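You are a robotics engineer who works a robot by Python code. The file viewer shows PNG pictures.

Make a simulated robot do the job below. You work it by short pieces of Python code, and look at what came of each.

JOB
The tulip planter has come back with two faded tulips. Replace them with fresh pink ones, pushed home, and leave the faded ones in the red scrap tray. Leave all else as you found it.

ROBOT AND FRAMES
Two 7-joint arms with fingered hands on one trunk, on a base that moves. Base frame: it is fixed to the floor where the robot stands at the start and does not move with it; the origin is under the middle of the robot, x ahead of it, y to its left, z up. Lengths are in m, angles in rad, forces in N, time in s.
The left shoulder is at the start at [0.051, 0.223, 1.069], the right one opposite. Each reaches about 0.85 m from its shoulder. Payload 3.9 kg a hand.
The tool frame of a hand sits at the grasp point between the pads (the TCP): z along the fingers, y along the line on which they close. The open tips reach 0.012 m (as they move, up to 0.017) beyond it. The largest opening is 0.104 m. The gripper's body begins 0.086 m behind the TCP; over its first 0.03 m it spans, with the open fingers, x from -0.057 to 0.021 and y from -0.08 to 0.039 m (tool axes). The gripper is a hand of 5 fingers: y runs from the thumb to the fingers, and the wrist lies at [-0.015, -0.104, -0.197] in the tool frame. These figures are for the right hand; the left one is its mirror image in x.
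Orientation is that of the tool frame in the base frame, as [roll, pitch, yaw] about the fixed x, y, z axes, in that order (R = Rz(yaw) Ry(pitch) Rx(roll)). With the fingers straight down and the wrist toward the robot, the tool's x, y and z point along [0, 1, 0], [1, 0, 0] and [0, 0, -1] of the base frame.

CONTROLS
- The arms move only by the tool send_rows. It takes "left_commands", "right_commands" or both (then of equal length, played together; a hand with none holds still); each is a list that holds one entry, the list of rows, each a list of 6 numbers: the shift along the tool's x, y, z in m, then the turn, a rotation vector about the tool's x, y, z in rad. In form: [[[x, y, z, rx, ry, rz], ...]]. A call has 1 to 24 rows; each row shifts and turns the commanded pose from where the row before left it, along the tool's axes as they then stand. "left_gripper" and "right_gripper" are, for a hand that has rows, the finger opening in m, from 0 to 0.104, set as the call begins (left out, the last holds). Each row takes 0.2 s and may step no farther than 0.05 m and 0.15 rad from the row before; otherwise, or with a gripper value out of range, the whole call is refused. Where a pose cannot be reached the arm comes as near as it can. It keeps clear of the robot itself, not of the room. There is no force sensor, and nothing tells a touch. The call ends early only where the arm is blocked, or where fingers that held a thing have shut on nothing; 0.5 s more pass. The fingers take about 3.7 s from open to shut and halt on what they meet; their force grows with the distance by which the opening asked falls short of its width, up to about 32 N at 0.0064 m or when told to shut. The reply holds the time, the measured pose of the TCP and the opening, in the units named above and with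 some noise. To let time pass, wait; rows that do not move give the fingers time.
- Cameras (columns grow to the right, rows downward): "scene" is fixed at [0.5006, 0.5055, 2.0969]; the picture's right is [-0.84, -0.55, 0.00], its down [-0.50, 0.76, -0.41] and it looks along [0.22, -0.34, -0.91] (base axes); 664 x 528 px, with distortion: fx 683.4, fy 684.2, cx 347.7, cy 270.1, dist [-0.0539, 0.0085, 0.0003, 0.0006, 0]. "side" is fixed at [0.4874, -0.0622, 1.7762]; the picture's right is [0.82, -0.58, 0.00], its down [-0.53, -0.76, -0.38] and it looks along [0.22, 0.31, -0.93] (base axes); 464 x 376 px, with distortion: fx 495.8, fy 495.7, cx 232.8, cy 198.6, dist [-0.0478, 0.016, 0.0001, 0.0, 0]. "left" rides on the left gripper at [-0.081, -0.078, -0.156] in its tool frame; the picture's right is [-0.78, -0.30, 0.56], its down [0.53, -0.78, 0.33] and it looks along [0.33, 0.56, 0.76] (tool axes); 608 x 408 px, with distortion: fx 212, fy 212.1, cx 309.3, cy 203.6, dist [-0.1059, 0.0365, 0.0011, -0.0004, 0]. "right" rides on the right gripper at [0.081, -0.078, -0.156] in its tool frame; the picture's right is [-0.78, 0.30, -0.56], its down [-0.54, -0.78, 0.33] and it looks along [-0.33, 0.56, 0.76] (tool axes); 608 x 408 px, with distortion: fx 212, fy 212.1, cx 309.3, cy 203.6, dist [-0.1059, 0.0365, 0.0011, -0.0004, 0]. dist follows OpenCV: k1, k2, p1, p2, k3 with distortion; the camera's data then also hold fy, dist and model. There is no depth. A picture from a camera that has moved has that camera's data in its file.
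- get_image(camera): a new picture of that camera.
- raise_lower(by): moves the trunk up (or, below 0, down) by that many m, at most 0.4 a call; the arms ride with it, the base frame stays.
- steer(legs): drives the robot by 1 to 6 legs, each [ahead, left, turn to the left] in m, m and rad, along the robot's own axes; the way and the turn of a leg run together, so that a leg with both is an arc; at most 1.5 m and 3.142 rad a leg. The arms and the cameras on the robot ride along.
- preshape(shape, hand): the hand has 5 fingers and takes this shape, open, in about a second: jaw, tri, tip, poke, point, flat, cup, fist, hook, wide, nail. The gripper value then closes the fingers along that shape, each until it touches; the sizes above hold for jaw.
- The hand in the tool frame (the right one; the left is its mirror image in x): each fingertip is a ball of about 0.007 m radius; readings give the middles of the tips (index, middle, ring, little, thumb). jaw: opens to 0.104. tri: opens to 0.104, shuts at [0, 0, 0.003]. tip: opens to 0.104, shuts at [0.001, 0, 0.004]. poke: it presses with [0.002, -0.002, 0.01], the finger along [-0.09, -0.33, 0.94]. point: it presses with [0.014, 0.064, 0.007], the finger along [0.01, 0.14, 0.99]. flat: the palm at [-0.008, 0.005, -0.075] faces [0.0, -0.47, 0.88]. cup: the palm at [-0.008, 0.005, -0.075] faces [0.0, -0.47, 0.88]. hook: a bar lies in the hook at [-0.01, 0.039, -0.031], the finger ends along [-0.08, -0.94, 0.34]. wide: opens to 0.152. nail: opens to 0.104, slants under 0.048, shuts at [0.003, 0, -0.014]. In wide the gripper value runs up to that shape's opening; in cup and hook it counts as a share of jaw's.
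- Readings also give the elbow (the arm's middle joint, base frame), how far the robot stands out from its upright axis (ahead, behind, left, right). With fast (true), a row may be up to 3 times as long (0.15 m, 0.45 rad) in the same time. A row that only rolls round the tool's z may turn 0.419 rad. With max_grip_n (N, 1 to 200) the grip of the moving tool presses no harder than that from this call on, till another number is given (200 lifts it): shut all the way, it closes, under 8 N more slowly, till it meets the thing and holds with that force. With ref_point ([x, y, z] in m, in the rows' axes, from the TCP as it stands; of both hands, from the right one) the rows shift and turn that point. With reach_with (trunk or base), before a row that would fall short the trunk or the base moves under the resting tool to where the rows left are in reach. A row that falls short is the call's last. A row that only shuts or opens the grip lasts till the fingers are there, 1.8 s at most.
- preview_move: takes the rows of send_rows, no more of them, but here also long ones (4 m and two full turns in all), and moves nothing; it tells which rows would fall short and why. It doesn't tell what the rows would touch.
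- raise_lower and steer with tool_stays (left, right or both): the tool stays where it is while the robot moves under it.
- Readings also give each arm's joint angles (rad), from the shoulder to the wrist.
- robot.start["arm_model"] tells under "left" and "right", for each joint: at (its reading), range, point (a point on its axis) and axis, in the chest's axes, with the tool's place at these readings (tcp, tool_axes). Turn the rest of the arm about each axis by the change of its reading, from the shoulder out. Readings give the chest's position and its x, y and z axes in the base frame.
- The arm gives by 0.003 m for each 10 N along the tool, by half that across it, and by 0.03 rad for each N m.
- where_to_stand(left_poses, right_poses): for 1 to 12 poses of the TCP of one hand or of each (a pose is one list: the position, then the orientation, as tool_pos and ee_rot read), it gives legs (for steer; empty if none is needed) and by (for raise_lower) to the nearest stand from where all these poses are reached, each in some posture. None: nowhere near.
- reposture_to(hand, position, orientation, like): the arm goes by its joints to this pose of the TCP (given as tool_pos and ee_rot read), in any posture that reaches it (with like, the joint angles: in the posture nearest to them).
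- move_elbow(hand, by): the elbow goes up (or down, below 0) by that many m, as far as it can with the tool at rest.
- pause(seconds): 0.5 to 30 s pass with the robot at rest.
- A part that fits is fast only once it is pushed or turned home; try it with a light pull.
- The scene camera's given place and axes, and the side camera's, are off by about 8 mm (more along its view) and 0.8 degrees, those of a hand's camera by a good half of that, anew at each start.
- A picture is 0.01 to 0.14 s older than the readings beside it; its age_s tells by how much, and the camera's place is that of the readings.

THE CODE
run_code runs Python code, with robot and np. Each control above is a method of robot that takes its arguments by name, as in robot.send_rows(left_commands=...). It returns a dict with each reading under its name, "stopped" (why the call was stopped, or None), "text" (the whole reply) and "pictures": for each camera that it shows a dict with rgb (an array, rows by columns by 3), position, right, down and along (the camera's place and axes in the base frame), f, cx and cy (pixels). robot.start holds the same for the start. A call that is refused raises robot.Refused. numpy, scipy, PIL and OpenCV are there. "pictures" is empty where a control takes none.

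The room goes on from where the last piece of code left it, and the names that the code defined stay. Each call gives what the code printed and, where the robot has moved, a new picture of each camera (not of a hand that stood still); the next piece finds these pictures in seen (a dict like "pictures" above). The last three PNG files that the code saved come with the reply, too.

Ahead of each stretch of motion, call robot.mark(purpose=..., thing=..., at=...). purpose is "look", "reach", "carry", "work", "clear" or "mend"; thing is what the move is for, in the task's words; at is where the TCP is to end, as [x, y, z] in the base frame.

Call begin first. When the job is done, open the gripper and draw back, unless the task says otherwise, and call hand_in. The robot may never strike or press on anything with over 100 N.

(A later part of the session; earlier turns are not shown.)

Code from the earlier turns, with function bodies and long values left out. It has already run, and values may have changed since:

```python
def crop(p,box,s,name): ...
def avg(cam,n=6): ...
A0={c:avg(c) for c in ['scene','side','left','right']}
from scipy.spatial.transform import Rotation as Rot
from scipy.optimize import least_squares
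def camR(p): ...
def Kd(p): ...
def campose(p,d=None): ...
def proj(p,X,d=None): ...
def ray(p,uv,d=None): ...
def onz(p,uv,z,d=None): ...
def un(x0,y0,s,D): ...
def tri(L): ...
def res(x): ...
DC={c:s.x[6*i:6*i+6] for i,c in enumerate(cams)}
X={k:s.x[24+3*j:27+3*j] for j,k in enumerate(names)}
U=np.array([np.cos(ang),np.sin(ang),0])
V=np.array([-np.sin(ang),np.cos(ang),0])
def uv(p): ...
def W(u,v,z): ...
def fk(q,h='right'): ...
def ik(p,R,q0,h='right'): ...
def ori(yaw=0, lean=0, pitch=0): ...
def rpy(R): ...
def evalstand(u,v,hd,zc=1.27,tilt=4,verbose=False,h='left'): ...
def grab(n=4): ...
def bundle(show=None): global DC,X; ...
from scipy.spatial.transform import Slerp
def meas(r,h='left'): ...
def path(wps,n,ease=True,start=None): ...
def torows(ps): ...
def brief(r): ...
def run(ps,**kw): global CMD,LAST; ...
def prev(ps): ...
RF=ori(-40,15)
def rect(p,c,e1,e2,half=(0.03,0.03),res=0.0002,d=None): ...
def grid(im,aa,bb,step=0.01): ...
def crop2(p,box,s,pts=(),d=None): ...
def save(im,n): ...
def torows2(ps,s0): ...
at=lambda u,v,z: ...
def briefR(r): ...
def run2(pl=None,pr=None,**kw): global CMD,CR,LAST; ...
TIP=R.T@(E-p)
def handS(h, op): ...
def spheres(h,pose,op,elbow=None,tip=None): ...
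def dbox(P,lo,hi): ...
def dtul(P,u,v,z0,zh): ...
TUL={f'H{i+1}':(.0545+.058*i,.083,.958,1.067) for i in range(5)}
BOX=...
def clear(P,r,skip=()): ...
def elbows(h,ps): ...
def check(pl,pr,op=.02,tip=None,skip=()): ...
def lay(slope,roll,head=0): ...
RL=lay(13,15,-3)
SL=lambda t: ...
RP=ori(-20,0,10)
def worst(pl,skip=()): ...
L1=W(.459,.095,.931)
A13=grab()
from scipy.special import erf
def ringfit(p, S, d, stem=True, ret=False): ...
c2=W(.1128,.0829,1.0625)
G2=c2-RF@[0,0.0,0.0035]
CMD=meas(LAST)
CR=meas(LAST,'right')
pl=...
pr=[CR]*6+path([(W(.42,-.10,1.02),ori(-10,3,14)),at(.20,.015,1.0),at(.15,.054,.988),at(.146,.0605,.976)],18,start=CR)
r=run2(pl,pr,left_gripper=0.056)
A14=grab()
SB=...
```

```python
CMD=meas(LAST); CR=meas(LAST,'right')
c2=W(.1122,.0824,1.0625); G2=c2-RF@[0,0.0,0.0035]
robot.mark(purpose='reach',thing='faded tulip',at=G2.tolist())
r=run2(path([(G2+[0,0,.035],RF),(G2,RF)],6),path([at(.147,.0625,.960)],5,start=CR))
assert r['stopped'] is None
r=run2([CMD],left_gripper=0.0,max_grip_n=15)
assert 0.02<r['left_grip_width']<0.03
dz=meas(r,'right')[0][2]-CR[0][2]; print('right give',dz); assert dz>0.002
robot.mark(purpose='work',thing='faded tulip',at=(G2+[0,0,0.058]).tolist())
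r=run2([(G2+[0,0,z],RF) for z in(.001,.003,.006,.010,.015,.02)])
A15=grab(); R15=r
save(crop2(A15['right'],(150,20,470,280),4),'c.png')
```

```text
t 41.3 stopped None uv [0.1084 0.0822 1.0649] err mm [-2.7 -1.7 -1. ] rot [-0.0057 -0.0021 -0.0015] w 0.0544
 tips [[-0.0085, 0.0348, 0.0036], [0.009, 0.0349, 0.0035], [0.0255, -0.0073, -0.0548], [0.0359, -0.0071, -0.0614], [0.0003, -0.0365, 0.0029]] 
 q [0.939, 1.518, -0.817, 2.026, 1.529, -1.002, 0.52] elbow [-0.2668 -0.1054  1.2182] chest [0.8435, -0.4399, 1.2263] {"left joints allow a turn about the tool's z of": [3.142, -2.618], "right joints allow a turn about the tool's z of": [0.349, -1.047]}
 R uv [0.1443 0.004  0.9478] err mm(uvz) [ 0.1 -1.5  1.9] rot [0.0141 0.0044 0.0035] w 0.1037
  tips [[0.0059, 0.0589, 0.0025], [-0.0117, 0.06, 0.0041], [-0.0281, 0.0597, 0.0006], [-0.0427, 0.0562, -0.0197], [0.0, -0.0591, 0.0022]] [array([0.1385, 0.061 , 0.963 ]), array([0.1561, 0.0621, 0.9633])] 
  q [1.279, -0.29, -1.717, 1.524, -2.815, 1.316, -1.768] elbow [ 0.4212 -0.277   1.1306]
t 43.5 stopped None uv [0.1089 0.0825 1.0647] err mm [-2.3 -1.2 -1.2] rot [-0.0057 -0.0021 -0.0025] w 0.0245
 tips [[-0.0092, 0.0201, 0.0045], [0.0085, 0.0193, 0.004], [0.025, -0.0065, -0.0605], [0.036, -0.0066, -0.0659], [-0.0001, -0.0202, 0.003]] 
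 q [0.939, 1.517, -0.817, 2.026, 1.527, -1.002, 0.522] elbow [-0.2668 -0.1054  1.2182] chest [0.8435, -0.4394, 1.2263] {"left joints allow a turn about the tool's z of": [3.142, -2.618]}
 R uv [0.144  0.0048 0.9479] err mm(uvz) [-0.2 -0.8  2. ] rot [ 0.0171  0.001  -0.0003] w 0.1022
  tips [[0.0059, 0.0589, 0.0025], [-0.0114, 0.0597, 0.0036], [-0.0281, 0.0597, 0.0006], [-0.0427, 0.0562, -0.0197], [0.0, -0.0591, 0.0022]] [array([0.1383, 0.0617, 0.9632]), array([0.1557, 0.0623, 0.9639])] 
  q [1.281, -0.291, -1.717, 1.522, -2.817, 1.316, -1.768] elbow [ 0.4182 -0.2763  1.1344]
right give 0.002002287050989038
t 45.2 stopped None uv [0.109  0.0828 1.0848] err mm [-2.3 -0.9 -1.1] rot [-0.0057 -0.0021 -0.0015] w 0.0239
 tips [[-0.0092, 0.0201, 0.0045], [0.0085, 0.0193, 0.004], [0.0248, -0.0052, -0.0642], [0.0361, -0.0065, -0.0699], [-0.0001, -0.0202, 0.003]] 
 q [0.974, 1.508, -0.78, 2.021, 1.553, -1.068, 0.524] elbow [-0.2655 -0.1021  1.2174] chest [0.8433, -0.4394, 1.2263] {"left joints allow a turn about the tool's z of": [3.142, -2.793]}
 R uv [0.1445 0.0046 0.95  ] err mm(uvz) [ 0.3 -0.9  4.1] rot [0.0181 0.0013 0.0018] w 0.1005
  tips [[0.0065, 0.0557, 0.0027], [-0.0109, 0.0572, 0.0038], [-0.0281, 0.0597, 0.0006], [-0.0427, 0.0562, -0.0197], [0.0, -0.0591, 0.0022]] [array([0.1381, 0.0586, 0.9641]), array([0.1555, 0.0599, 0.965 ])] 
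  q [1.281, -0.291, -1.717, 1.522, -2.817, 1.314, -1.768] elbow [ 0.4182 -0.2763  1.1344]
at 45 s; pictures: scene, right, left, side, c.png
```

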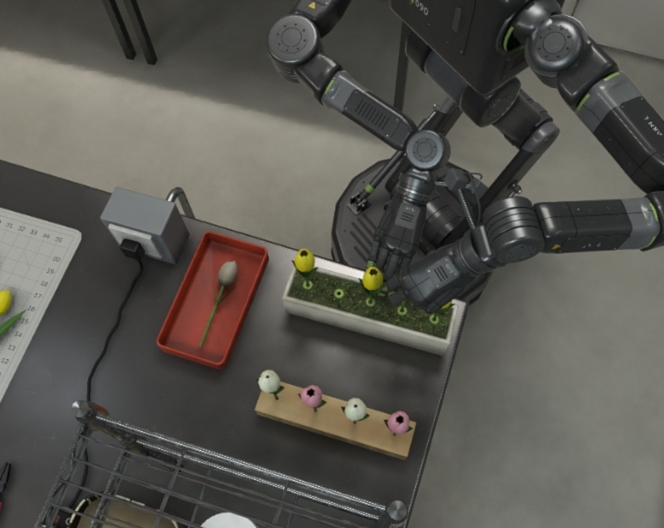

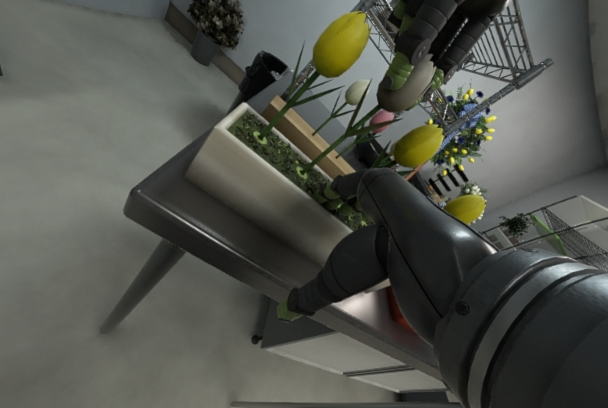

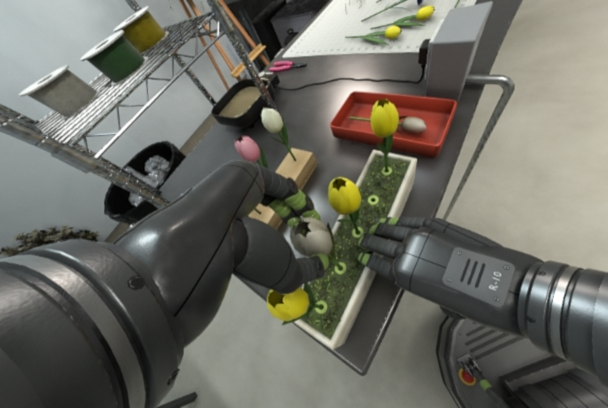

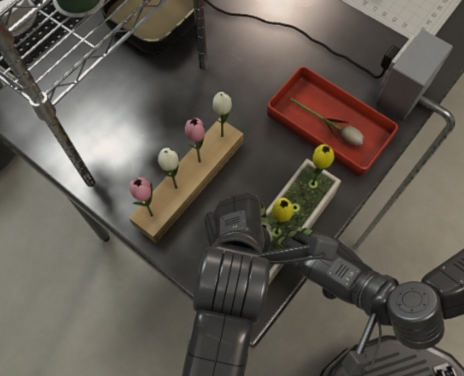

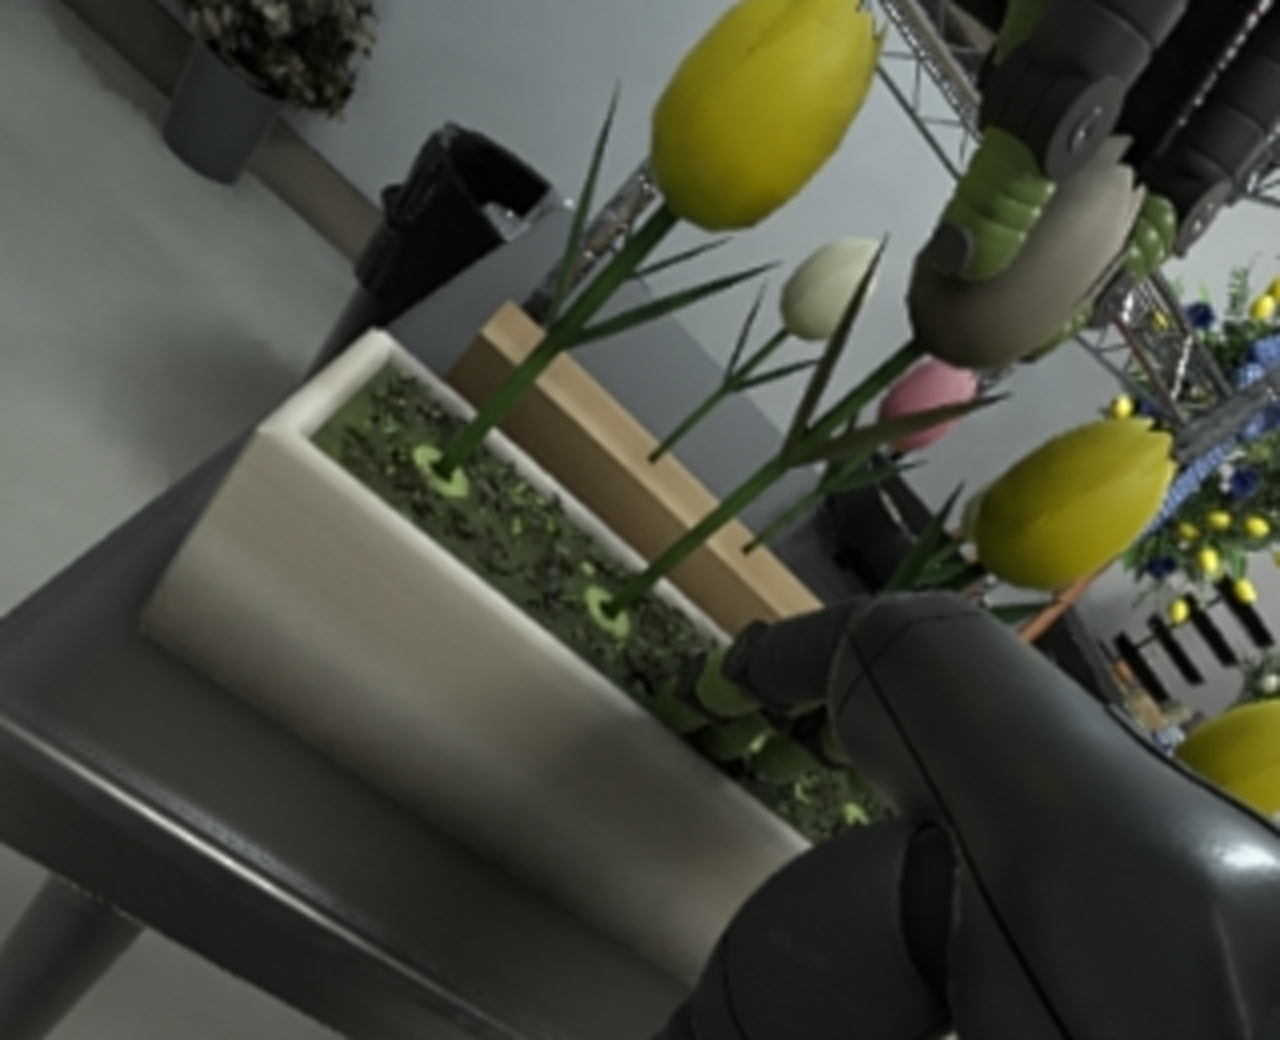

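```python
for n,a,b in(('head',(227.5,272),(351.5,135)),('tip',(200,348),(290,100))): print(n,uv(tri([ray(A15['scene'],a,DC['scene']),ray(A15['side'],b,DC['side'])])))
BOX['t1']=((.432,.076,.89),(.46,.115,.924))
RL2=lay(16,15,-1); L2=W(.476,.07,.939)
print(clear(*spheres('left',(L2,RL2),.029,None,TIP)),uv(L2+RL2@TIP))
sl=Slerp([0,1],Rot.from_matrix([RF,RL2]))
up=[(G2+[0,0,z],RF) for z in(.026,.037,.050,.064)]
pl=up+path([(W(.112,.09,1.142),SL(.02)),(W(.14,.112,1.158),SL(.10)),(W(.22,.122,1.168),SL(.24)),(W(.32,.115,1.165),SL(.44)),(W(.425,.09,1.10),SL(.78)),(W(.47,.072,1.02),SL(.98)),(L2+[0,0,.025],RL2)],21,start=up[-2])[1:]
pr=[CR]*3+path([at(.149,.053,.995),at(.21,-.005,1.015),(W(.42,-.125,1.03),ori(-10,3,14)),(W(.58,-.14,1.07),RP)],14,start=CR)
print([uv(p[0]) for p in pl[2:7]])
check(pl,pr,tip=TIP,skip=('H4','H2'))
print(np.linalg.norm(np.array(torows2(pr,CR))[:,:3],axis=1).max())
print(robot.preview_move(left_commands=[torows2(pl,CMD)],right_commands=[torows2(pr+[pr[-1]]*7,CR)])['text'])
```

```text
head [0.4445 0.0874 0.915 ]
tip [0.4444 0.2371 0.9016]
[(-1, 't1', 12), (2, 'w2', 0), (3, 'floor', 35)] [0.4787 0.2082 0.8991]
[array([0.1115, 0.083 , 1.1159]), array([0.1115, 0.083 , 1.1299]), array([0.1135, 0.0926, 1.1453]), array([0.1354, 0.1097, 1.1567]), array([0.1608, 0.118 , 1.1624])]
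0 L [(-18, 'planter', 35), (15, 'H3', 0), (20, 'H1', 12)] R [(-12, 'planter', 0), (6, 'H3', 10)] LR 19 [34, 2]
1 L [(-7, 'planter', 35), (19, 'H3', 0), (24, 'H1', 26)] R [(-12, 'planter', 0), (6, 'H3', 10)] LR 19 [34, 2]
2 L [(5, 'planter', 35), (27, 'H3', 0), (28, 'H1', 26)] R [(-12, 'planter', 0), (6, 'H3', 10)] LR 18 [35, 2]
3 L [(19, 'planter', 35), (36, 'H1', 29), (37, 'H3', 0)] R [(5, 'planter', 0), (9, 'H3', 10)] LR 21 [35, 2]
4 L [(35, 'planter', 35), (37, 'H3', 30), (38, 'H1', 31)] R [(19, 'H3', 5), (26, 'planter', 0)] LR 44 [35, 0]
5 L [(30, 'H3', 30), (47, 'planter', 35), (65, 'H1', 30)] R [(46, 'planter', 0), (47, 'H3', 5)] LR 106 [34, 2]
6 L [(30, 'H3', 30), (59, 'planter', 35), (93, 'H1', 31)] R [(66, 'planter', 0), (74, 'H5', 10)] LR 146 [31, 4]
7 L [(39, 'H3', 30), (70, 'planter', 35), (94, 'H5', 30)] R [(78, 'H5', 10), (79, 'planter', 0)] LR 166 [26, 4]
8 L [(58, 'H3', 30), (73, 'H5', 30), (78, 'planter', 35)] R [(91, 'planter', 0), (93, 'H5', 2)] LR 179 [26, 4]
9 L [(59, 'H5', 29), (80, 'H3', 12), (86, 'planter', 35)] R [(106, 'planter', 0), (115, 'H5', 2)] LR 193 [26, 4]
10 L [(52, 'H5', 29), (85, 'K4', 35), (94, 'planter', 35)] R [(127, 'w1', 0), (127, 'w3', 0)] LR 184 [23, 23]
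11 L [(54, 'H5', 29), (80, 'K4', 35), (101, 'planter', 35)] R [(121, 'box', 10), (139, 'w3', 0)] LR 169 [23, 23]
12 L [(56, 'H5', 12), (82, 'K4', 35), (108, 'planter', 35)] R [(109, 'box', 10), (134, 'cond', 10)] LR 150 [23, 23]
13 L [(58, 'H5', 12), (89, 'K4', 35), (112, 'planter', 35)] R [(105, 'box', 0), (124, 'cond', 1)] LR 130 [23, 23]
14 L [(64, 'H5', 12), (98, 'H1', 39), (101, 'K4', 35)] R [(106, 'box', 0), (122, 'cond', 1)] LR 117 [23, 23]
15 L [(68, 'H5', 13), (74, 'H1', 39), (105, 'w1', 35)] R [(109, 'box', 0), (126, 'cond', 1)] LR 112 [23, 23]
16 L [(50, 'H1', 39), (76, 'H5', 13), (99, 'H3', 38)] R [(110, 'box', 0), (128, 'cond', 0)] LR 114 [23, 23]
17 L [(28, 'H1', 39), (77, 'H3', 38), (87, 'H5', 14)] R [(110, 'box', 0), (128, 'cond', 0)] LR 119 [23, 23]
18 L [(23, 'H1', 39), (66, 'H3', 38), (77, 'box', 2)] R [(110, 'box', 0), (128, 'cond', 0)] LR 108 [21, 23]
19 L [(41, 'H1', 39), (51, 'box', 2), (67, 'planter', 39)] R [(110, 'box', 0), (128, 'cond', 0)] LR 106 [21, 23]
20 L [(28, 'box', 4), (55, 'w2', 35), (60, 'H1', 39)] R [(110, 'box', 0), (128, 'cond', 0)] LR 117 [6, 0]
21 L [(22, 'box', 5), (36, 'w2', 35), (49, 't1', 26)] R [(110, 'box', 0), (128, 'cond', 0)] LR 121 [6, 0]
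22 L [(19, 'box', 5), (27, 'w2', 35), (32, 't1', 26)] R [(110, 'box', 0), (128, 'cond', 0)] LR 128 [7, 0]
23 L [(19, 'box', 5), (24, 't1', 26), (26, 'w2', 35)] R [(110, 'box', 0), (128, 'cond', 0)] LR 131 [7, 0]
0.047652896532898587
every row is in reach
left fingertips at the last pose, as now bent (base frame): [[1.029, 0.193, 0.959], [1.021, 0.2, 0.974], [1.005, 0.141, 1.016], [1.0, 0.141, 1.029], [0.989, 0.183, 0.957]]
right fingertips at the last pose, as now bent (base frame): [[1.166, 0.072, 1.078], [1.183, 0.073, 1.078], [1.2, 0.072, 1.082], [1.215, 0.066, 1.1], [1.166, -0.042, 1.059]]
at 45 s; pictures: scene, side
```

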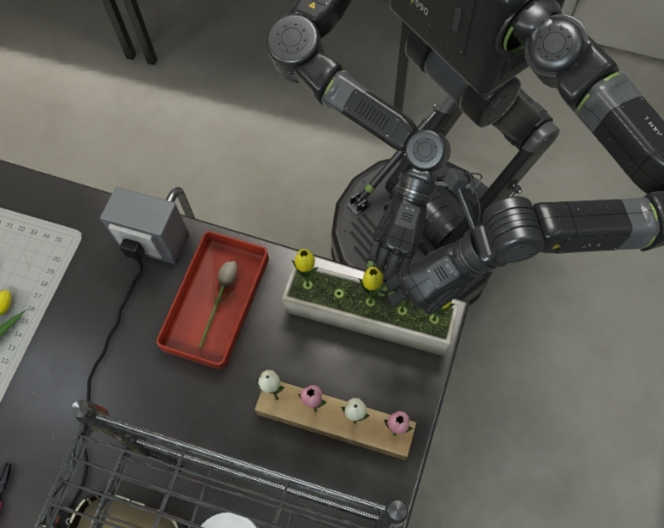

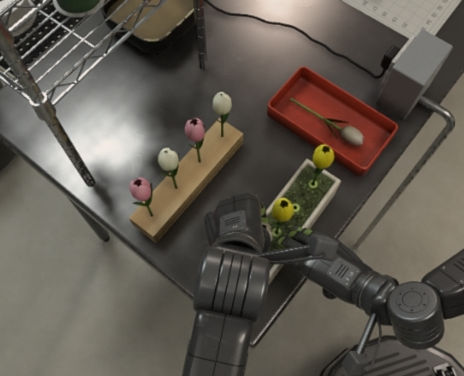

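```python
robot.mark(purpose='carry',thing='faded tulip',at=L2.tolist())
r=run2(pl,pr)
A16=grab(); R16=r
p,R=meas(r); T=[p+R@np.array(t) for t in r['left_fingertips']]+[p+R@TIP]
print(uv(T[-1]))
save(crop2(A16['side'],(255,50,425,190),6,T,DC['side']),'c.png');save(crop2(A16['left'],(200,90,520,380),4,T,DC['left']),'a.png');save(crop2(A16['scene'],(130,170,330,380),5,T,DC['scene']),'b.png')
```

```text
t 51.3 stopped None uv [0.4756 0.0704 0.9647] err mm [-0.5  0.3  0.7] rot [-0.0023  0.0009  0.0021] w 0.0244
 tips [[-0.0076, 0.0203, 0.0041], [0.0085, 0.0193, 0.004], [0.0252, -0.0043, -0.0649], [0.0361, -0.0065, -0.0699], [-0.0006, -0.02, 0.0036]] 
 q [1.121, 0.375, -1.504, 1.592, -0.19, -1.105, 0.524] elbow [ 0.0611 -0.0381  1.0878] chest [0.8478, -0.4406, 1.2261] {"left joints allow a turn about the tool's z of": [2.618, -1.92], "right joints allow a turn about the tool's z of": [5.585, -0.524]}
 R uv [ 0.5789 -0.1408  1.0737] err mm(uvz) [-1.1 -0.8  3.7] rot [ 0.0049 -0.0023 -0.0004] w 0.1043
  tips [[0.0054, 0.0591, 0.0029], [-0.0109, 0.0592, 0.0037], [-0.0281, 0.0597, 0.0006], [-0.0427, 0.0562, -0.0197], [0.0002, -0.06, 0.0022]] [array([ 0.5939, -0.0838,  1.0814]), array([ 0.6093, -0.0892,  1.0807])] 
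  q [1.517, 0.916, -1.417, 2.03, -2.208, 1.145, -2.194] elbow [ 0.6698 -0.5503  1.2158]
[0.4779 0.2086 0.9245]
at 51 s; pictures: scene, right, left, side, c.png, a.png, b.png
```

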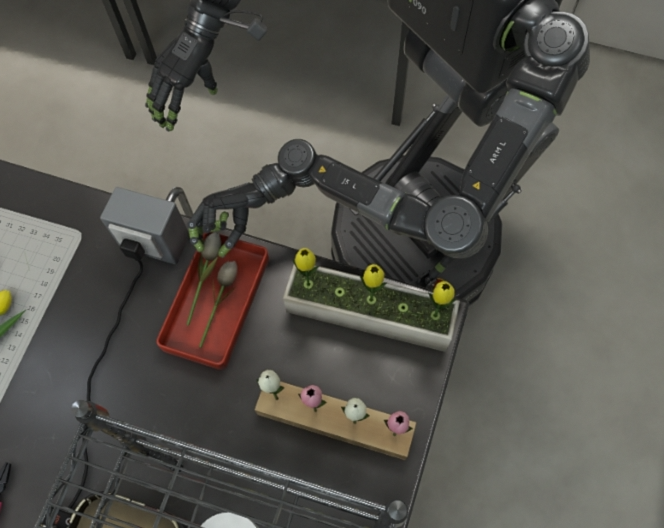

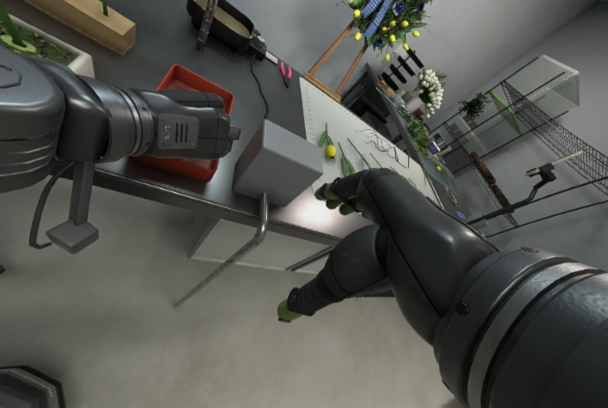

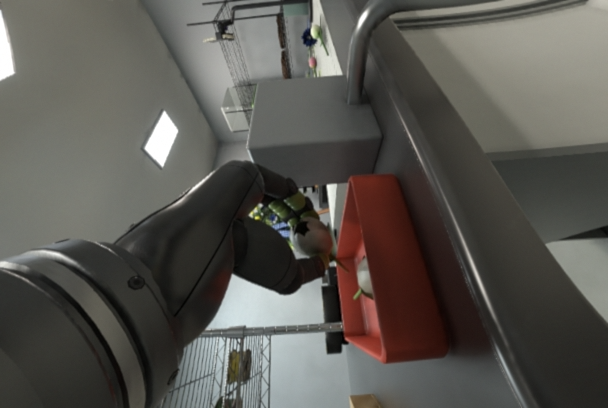

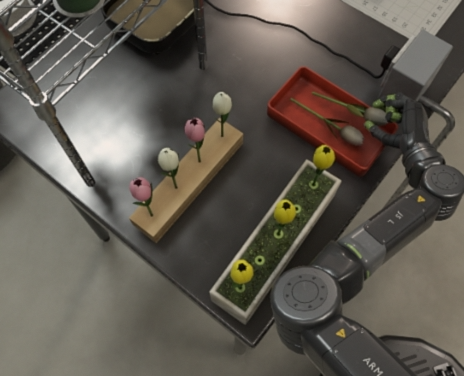

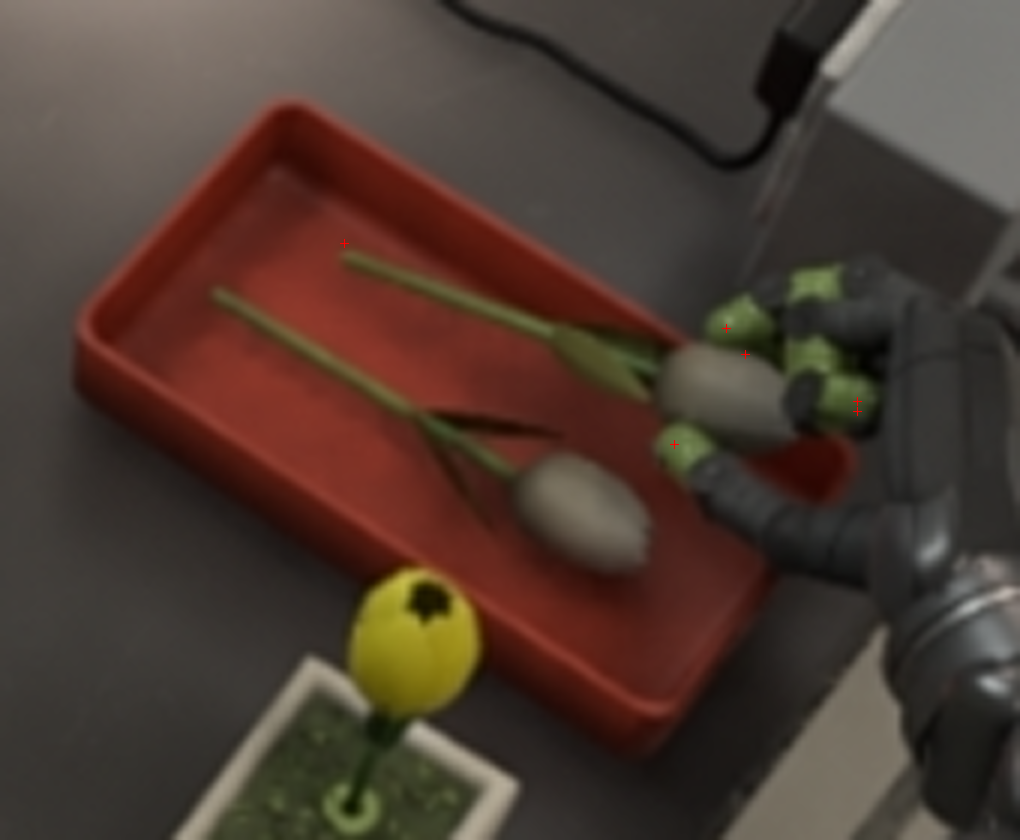

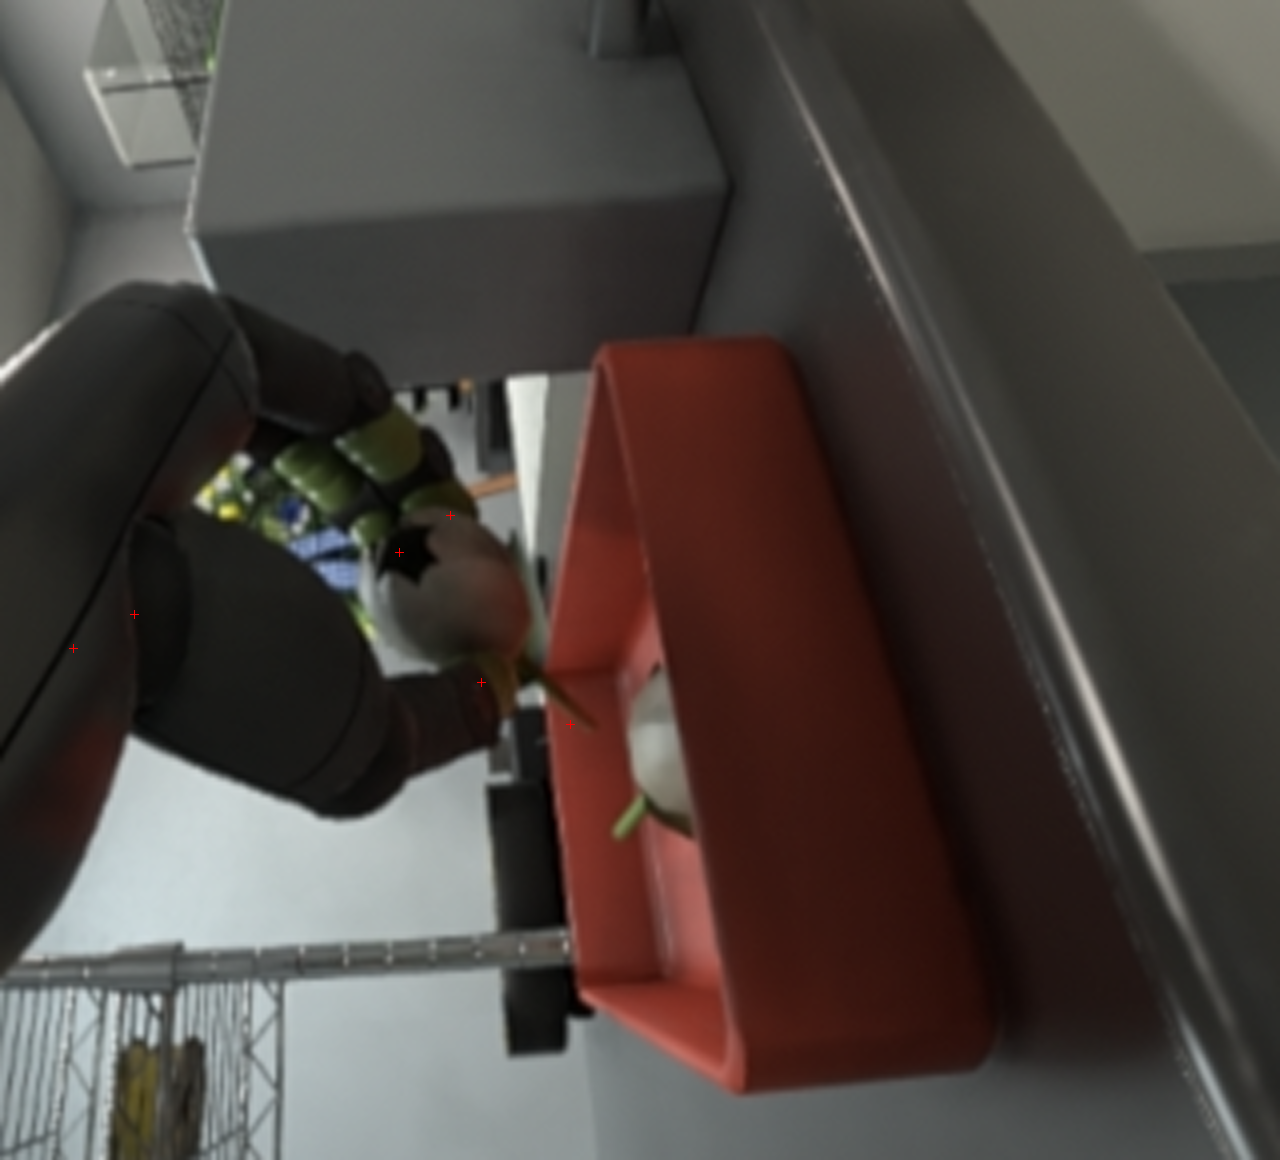

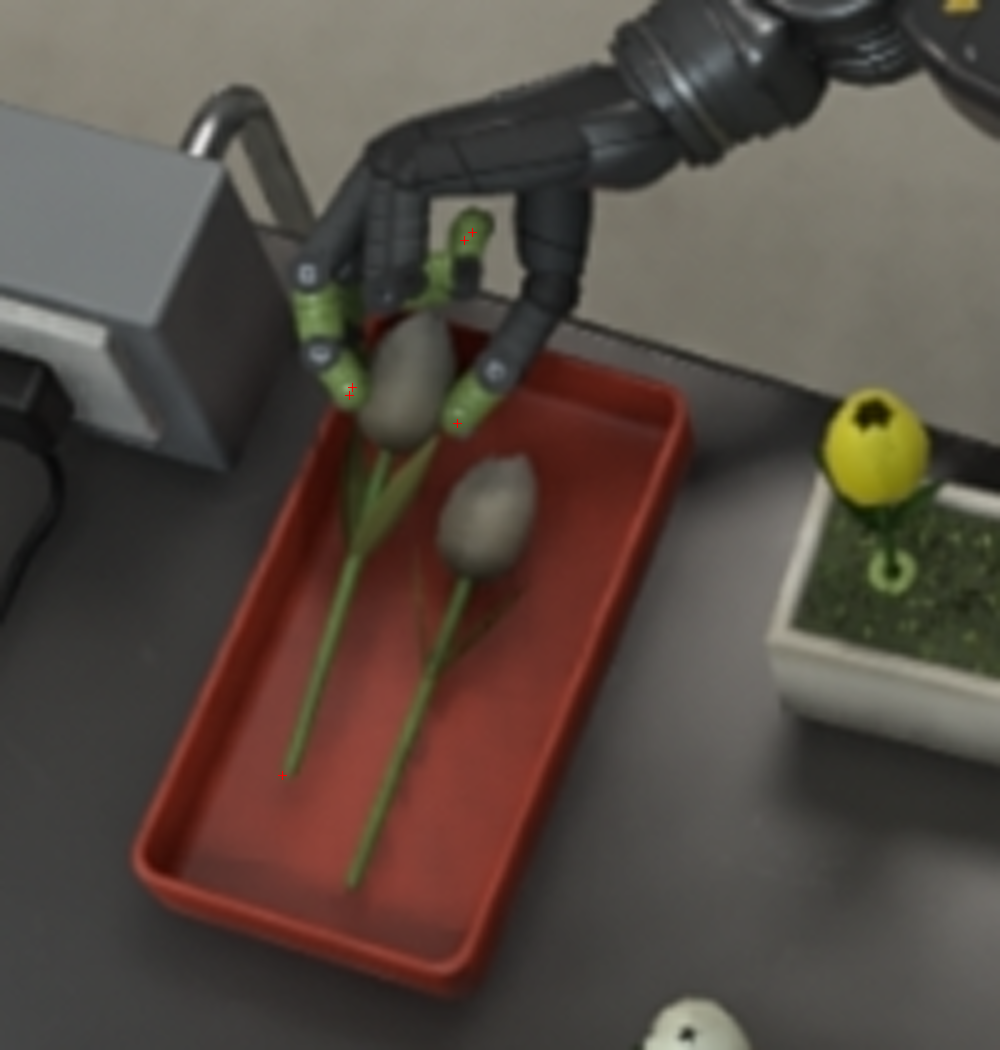

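```python
L2=W(.478,.072,.943)
robot.mark(purpose='carry',thing='faded tulip',at=L2.tolist())
r=run2(path([(L2,RL2)],4))
robot.mark(purpose='clear',thing='faded tulip',at=L2.tolist())
r=run2([CMD],left_gripper=0.044)
A17=grab(); R17=r
for cam in('scene','side'):
    for k,dv in(('S1',-.008),('S2',-.0065),('S3',-.005),('S4',-.0035),('S5',-.002)):
        if cam=='side' and k in('S4',): continue
        b,xb=ringfit(A17[cam],SB[k]+dv*V,DC[cam],stem=k not in('S2','S4'),ret=True); print(cam,k,uv(b),xb[2:4])
save(crop2(A17['scene'],(130,170,480,470),4,[X[k] for k in('KH1','KH3','K1','K3','KT1','KT3')],DC['scene']),'b.png')
```

```text
t 52.6 stopped None uv [0.4767 0.0728 0.9434] err mm [-1.5  0.4  0.4] rot [-0.0023  0.0009  0.0021] w 0.0246
 tips [[-0.0076, 0.0203, 0.0041], [0.0085, 0.0193, 0.004], [0.0252, -0.0043, -0.0649], [0.0361, -0.0065, -0.0699], [0.0004, -0.0198, 0.003]] 
 q [1.086, 0.363, -1.51, 1.541, -0.236, -1.07, 0.553] elbow [ 0.0632 -0.0415  1.0799] chest [0.8479, -0.4406, 1.2261] {"left joints allow a turn about the tool's z of": [2.443, -1.92]}
 R uv [ 0.579  -0.1406  1.0738] err mm(uvz) [-1.  -0.6  3.8] rot [ 0.0049 -0.0023 -0.0004] w 0.1043
  tips [[0.0054, 0.0591, 0.0029], [-0.0109, 0.0592, 0.0037], [-0.0281, 0.0597, 0.0006], [-0.0427, 0.0562, -0.0197], [0.0002, -0.06, 0.0022]] [array([ 0.594 , -0.0837,  1.0815]), array([ 0.6094, -0.089 ,  1.0808])] 
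  q [1.517, 0.916, -1.417, 2.03, -2.208, 1.145, -2.194] elbow [ 0.6675 -0.5532  1.2167]
t 54.2 stopped None uv [0.4768 0.0729 0.9433] err mm [-1.4  0.5  0.3] rot [-0.0023  0.0009  0.0021] w 0.0445
 tips [[-0.0076, 0.0275, 0.0037], [0.0078, 0.0285, 0.004], [0.0253, -0.0073, -0.0566], [0.0367, -0.0079, -0.0637], [-0.001, -0.0302, 0.0038]] 
 q [1.086, 0.361, -1.51, 1.539, -0.236, -1.07, 0.553] elbow [ 0.0632 -0.0415  1.0799] chest [0.8479, -0.4406, 1.2261] {"left joints allow a turn about the tool's z of": [2.443, -1.92]}
 R uv [ 0.5791 -0.1407  1.0738] err mm(uvz) [-0.9 -0.7  3.8] rot [ 0.0049 -0.0023 -0.0004] w 0.1043
  tips [[0.0054, 0.0591, 0.0029], [-0.0109, 0.0592, 0.0037], [-0.0281, 0.0597, 0.0006], [-0.0427, 0.0562, -0.0197], [0.0002, -0.06, 0.0022]] [array([ 0.5941, -0.0837,  1.0815]), array([ 0.6095, -0.089 ,  1.0808])] 
  q [1.517, 0.916, -1.417, 2.03, -2.208, 1.145, -2.194] elbow [ 0.6675 -0.5532  1.2167]
scene S1 [0.0536 0.0744 0.9588] [8.1023 3.1463]
scene S2 [0.1116 0.0762 0.9588] [8.3497 3.0069]
scene S3 [0.1697 0.0781 0.9588] [8.2998 3.4307]
scene S4 [0.2277 0.0801 0.9588] [8.3527 3.0623]
scene S5 [0.286  0.0821 0.9588] [8.403  3.4033]
side S1 [0.054  0.0745 0.9588] [8.1674 3.3236]
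side S2 [0.1118 0.0766 0.9588] [8.3229 2.9168]
side S3 [0.17   0.0786 0.9588] [8.334  3.4291]
side S5 [0.2859 0.0829 0.9588] [8.3823 3.3421]
at 54 s; pictures: scene, left, side, b.png
```

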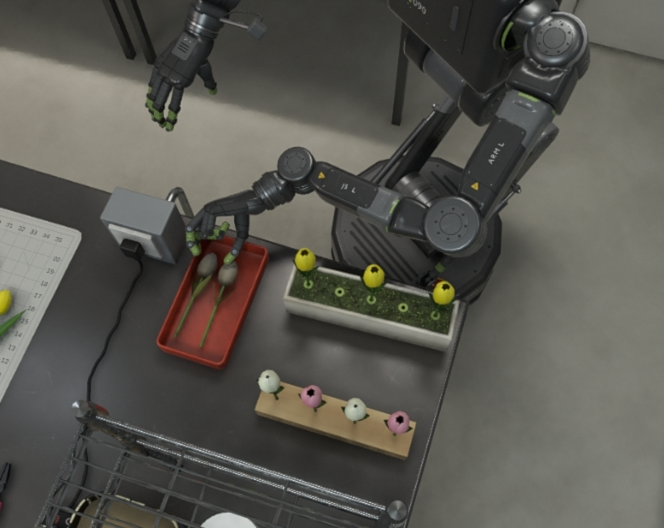

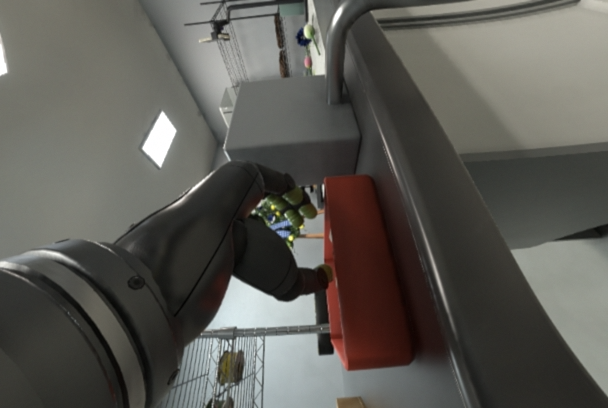

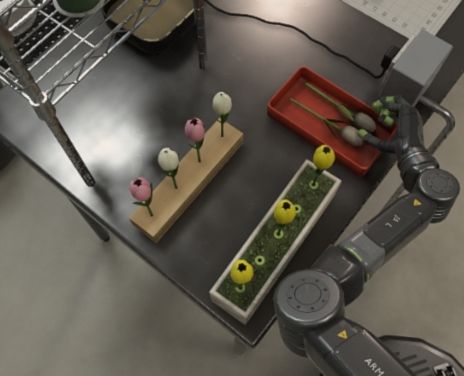

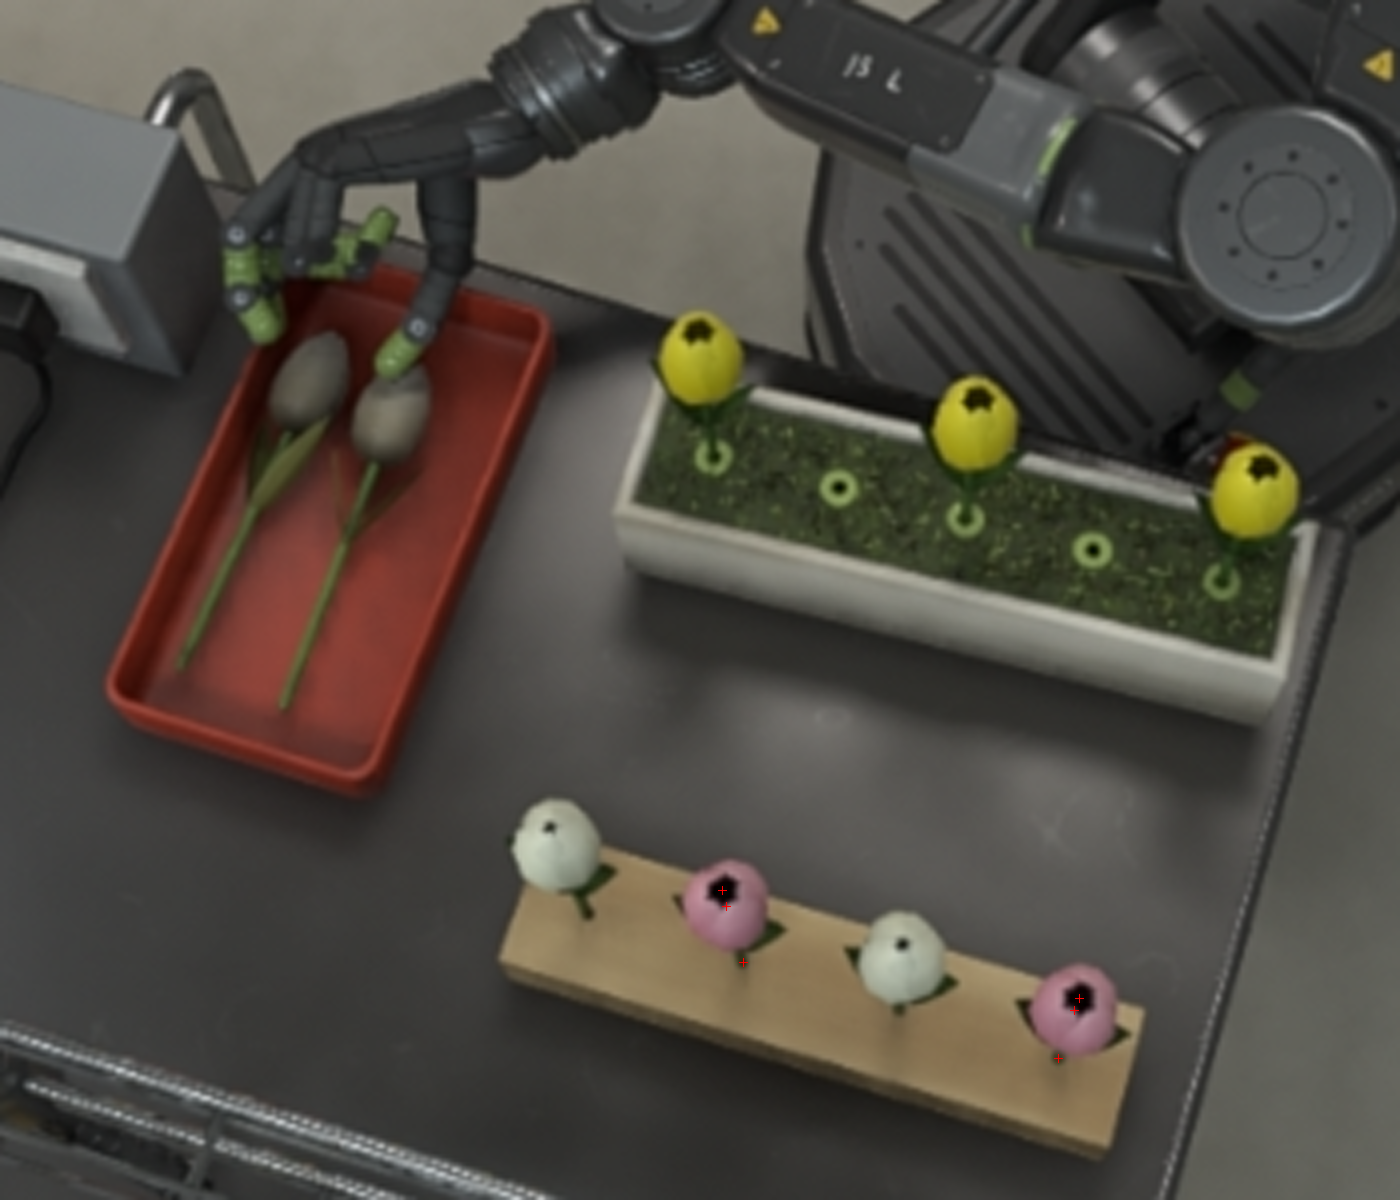

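```python
SC={k:W(u,v,.9588) for k,u,v in(('S1',.0538,.0745),('S2',.1117,.0764),('S3',.1698,.0784),('S4',.2278,.0804),('S5',.286,.0824))}
for i in range(5): q=uv(SC[f'S{i+1}']); TUL[f'H{i+1}']=(q[0],q[1],.958,1.067)
RG=ori(-38,0)
GK3=X['KH3']+[0,0,-.001]-RG@[0,0.0003,0.0035]
sl=Slerp([0,1],Rot.from_matrix([RG,RL2]))
pl=path([(W(.474,.073,1.0),SL(.98)),(W(.43,.085,1.095),SL(.75)),(W(.335,.14,1.155),SL(.35)),(W(.235,.255,1.14),SL(.05)),(GK3+[0,0,.058],RG)],20)
RH=ori(2,5,17)
pr=[CR]*7+path([(W(.44,-.10,1.02),ori(-10,3,14)),at(.30,.02,1.0),at(.264,.055,.988),at(.261,.0625,.976)],15,start=CR)
print(worst(pl,('H2','H4')))
check(pl,pr,op=.036,skip=('H4','H2'))
print(robot.preview_move(left_commands=[torows2(pl+[pl[-1]]*2,CMD)],right_commands=[torows2(pr,CR)])['text'])
```

```text
[(22, 'H1', 8, 10), (19, 'H1', 8, 10), (17, 'H1', 8, 10), (17, 'H1', 8, 20), (15, 'H1', 8, 20), (16, 'H1', 8, 29), (14, 'H1', 8, 29), (14, 'H1', 8, 29), (14, 'H1', 8, 40), (14, 'H1', 8, 40), (14, 'H1', 8, 50), (13, 'H1', 8, 50), (15, 'H1', 8, 59), (13, 'H1', 8, 59), (14, 'H1', 8, 70), (14, 'H1', 8, 70), (16, 'H1', 8, 70), (16, 'H1', 8, 80), (15, 'H1', 8, 80), (15, 'H1', 8, 80)]
0 L [(11, 't1', 12), (12, 'box', 5), (20, 'w2', 0)] R [(110, 'box', 0), (128, 'cond', 0)] LR 134 [16, 0]
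1 L [(14, 'box', 5), (34, 't1', 12), (44, 'w2', 0)] R [(110, 'box', 0), (128, 'cond', 0)] LR 126 [16, 0]
2 L [(20, 'box', 4), (54, 'H1', 28), (65, 'planter', 28)] R [(110, 'box', 0), (128, 'cond', 0)] LR 118 [21, 23]
3 L [(36, 'H1', 28), (41, 'box', 2), (69, 'planter', 28)] R [(110, 'box', 0), (128, 'cond', 0)] LR 103 [21, 23]
4 L [(17, 'H1', 28), (62, 'H3', 27), (69, 'box', 2)] R [(110, 'box', 0), (128, 'cond', 0)] LR 100 [21, 23]
5 L [(27, 'H1', 28), (75, 'H3', 27), (85, 'H5', 13)] R [(110, 'box', 0), (128, 'cond', 0)] LR 107 [21, 23]
6 L [(52, 'H1', 28), (73, 'H5', 12), (98, 'H3', 27)] R [(110, 'box', 0), (128, 'cond', 0)] LR 102 [23, 23]
7 L [(61, 'H5', 12), (77, 'H1', 28), (121, 'H3', 27)] R [(107, 'box', 0), (125, 'cond', 1)] LR 97 [23, 23]
8 L [(53, 'H5', 12), (97, 'H1', 28), (137, 'H3', 26)] R [(99, 'box', 0), (119, 'cond', 1)] LR 101 [23, 23]
9 L [(49, 'H5', 12), (113, 'H1', 28), (147, 'H3', 12)] R [(90, 'box', 0), (116, 'cond', 1)] LR 116 [23, 23]
10 L [(49, 'H5', 12), (125, 'H1', 28), (135, 'H3', 12)] R [(86, 'box', 10), (118, 'cond', 10)] LR 140 [23, 23]
11 L [(52, 'H5', 12), (123, 'H3', 12), (131, 'H1', 28)] R [(84, 'box', 10), (125, 'w3', 0)] LR 166 [23, 23]
12 L [(63, 'H5', 12), (114, 'H3', 12), (121, 'K4', 1)] R [(91, 'box', 10), (114, 'w3', 0)] LR 195 [23, 23]
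13 L [(81, 'H5', 12), (98, 'K4', 1), (112, 'H3', 12)] R [(104, 'w3', 0), (106, 'w1', 0)] LR 223 [23, 16]
14 L [(79, 'K4', 1), (103, 'K3', 1), (104, 'H5', 12)] R [(94, 'w1', 0), (94, 'w3', 0)] LR 242 [23, 6]
15 L [(66, 'K4', 1), (81, 'K3', 1), (117, 'K2', 12)] R [(72, 'planter', 0), (86, 'w1', 1)] LR 257 [23, 6]
16 L [(57, 'K4', 0), (64, 'K3', 1), (93, 'K2', 12)] R [(53, 'planter', 0), (69, 'H5', 4)] LR 261 [12, 4]
17 L [(46, 'K4', 0), (47, 'K3', 1), (70, 'K2', 12)] R [(40, 'planter', 0), (51, 'H5', 5)] LR 254 [12, 4]
18 L [(36, 'K3', 1), (40, 'K4', 0), (53, 'K2', 12)] R [(26, 'planter', 0), (32, 'H5', 5)] LR 228 [28, 23]
19 L [(32, 'K3', 12), (38, 'K4', 0), (44, 'K2', 12)] R [(18, 'H5', 10), (18, 'planter', 0)] LR 206 [28, 23]
20 L [(32, 'K3', 12), (38, 'K4', 0), (44, 'K2', 12)] R [(8, 'H5', 10), (11, 'planter', 0)] LR 200 [28, 23]
21 L [(32, 'K3', 12), (38, 'K4', 0), (44, 'K2', 12)] R [(3, 'planter', 0), (4, 'H5', 10)] LR 201 [28, 23]
every row is in reach
left fingertips at the last pose, as now bent (base frame): [[0.705, 0.343, 1.097], [0.69, 0.35, 1.097], [0.661, 0.323, 1.158], [0.65, 0.326, 1.165], [0.677, 0.292, 1.098]]
right fingertips at the last pose, as now bent (base frame): [[0.797, 0.115, 0.977], [0.813, 0.12, 0.977], [0.829, 0.124, 0.983], [0.844, 0.121, 1.001], [0.84, 0.009, 0.943]]
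at 54 s; pictures: scene, side
```

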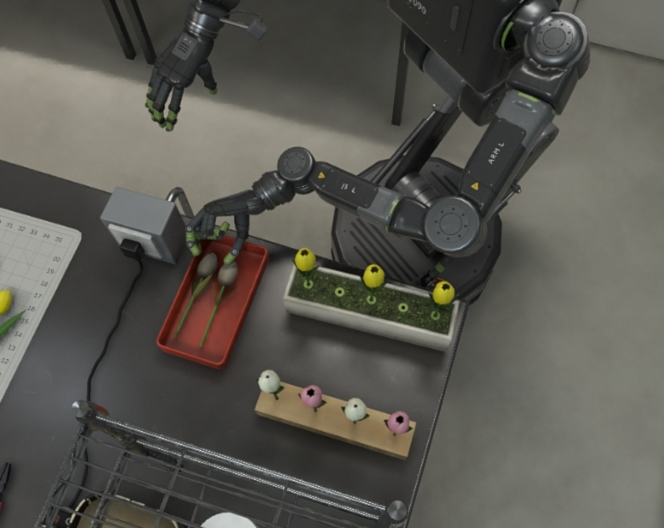

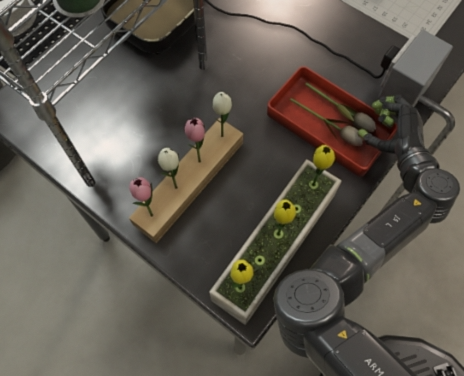

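```python
pl=path([(W(.467,.073,1.0),SL(.98)),(W(.425,.085,1.095),SL(.75)),(W(.335,.14,1.155),SL(.35)),(W(.235,.255,1.14),SL(.05)),(GK3+[0,0,.055],RG)],20)
robot.mark(purpose='reach',thing='fresh pink tulip',at=GK3.tolist())
r=run2(pl,pr,left_gripper=0.054)
A18=grab(); R18=r
save(crop2(A18['left'],(230,140,480,408),5,list(SC.values())+[X[k] for k in('KH1','KH2','KH3','KH4','K1','K2','K3','K4','KT3')],DC['left']),'a.png')
save(crop2(A18['right'],(150,20,470,280),4,list(SC.values())+[X[k] for k in('KH2','KH3','KH4','K2','K3','K4')],DC['right']),'c.png')
```

```text
t 59.9 stopped None uv [0.2059 0.2914 1.0998] err mm [-2.6 -0.   1. ] rot [ 0.0024 -0.0009 -0.0002] w 0.0534
 tips [[-0.0089, 0.0341, 0.0042], [0.0074, 0.0341, 0.0036], [0.0245, -0.0072, -0.056], [0.0371, -0.007, -0.0622], [0.0, -0.0341, 0.0034]] 
 q [1.361, 0.757, -0.838, 1.066, 1.051, -1.335, 0.105] elbow [-0.0531  0.0008  1.187 ] chest [0.8454, -0.4389, 1.2278] {"left joints allow a turn about the tool's z of": [0.698, -1.571], "right joints allow a turn about the tool's z of": [1.222, -0.873]}
 R uv [0.2596 0.004  0.9642] err mm(uvz) [-0.6 -1.4  2.3] rot [ 0.0021 -0.0041 -0.0035] w 0.1043
  tips [[0.0054, 0.0591, 0.0029], [-0.0109, 0.0592, 0.0037], [-0.0281, 0.0597, 0.0006], [-0.0427, 0.0562, -0.0197], [0.0002, -0.06, 0.0022]] [array([0.2526, 0.0613, 0.9783]), array([0.2689, 0.0618, 0.979 ])] 
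  q [1.311, 0.031, -1.632, 1.703, -2.756, 1.189, -1.927] elbow [ 0.5144 -0.3191  1.1388]
at 60 s; pictures: scene, right, left, side, a.png, c.png
```

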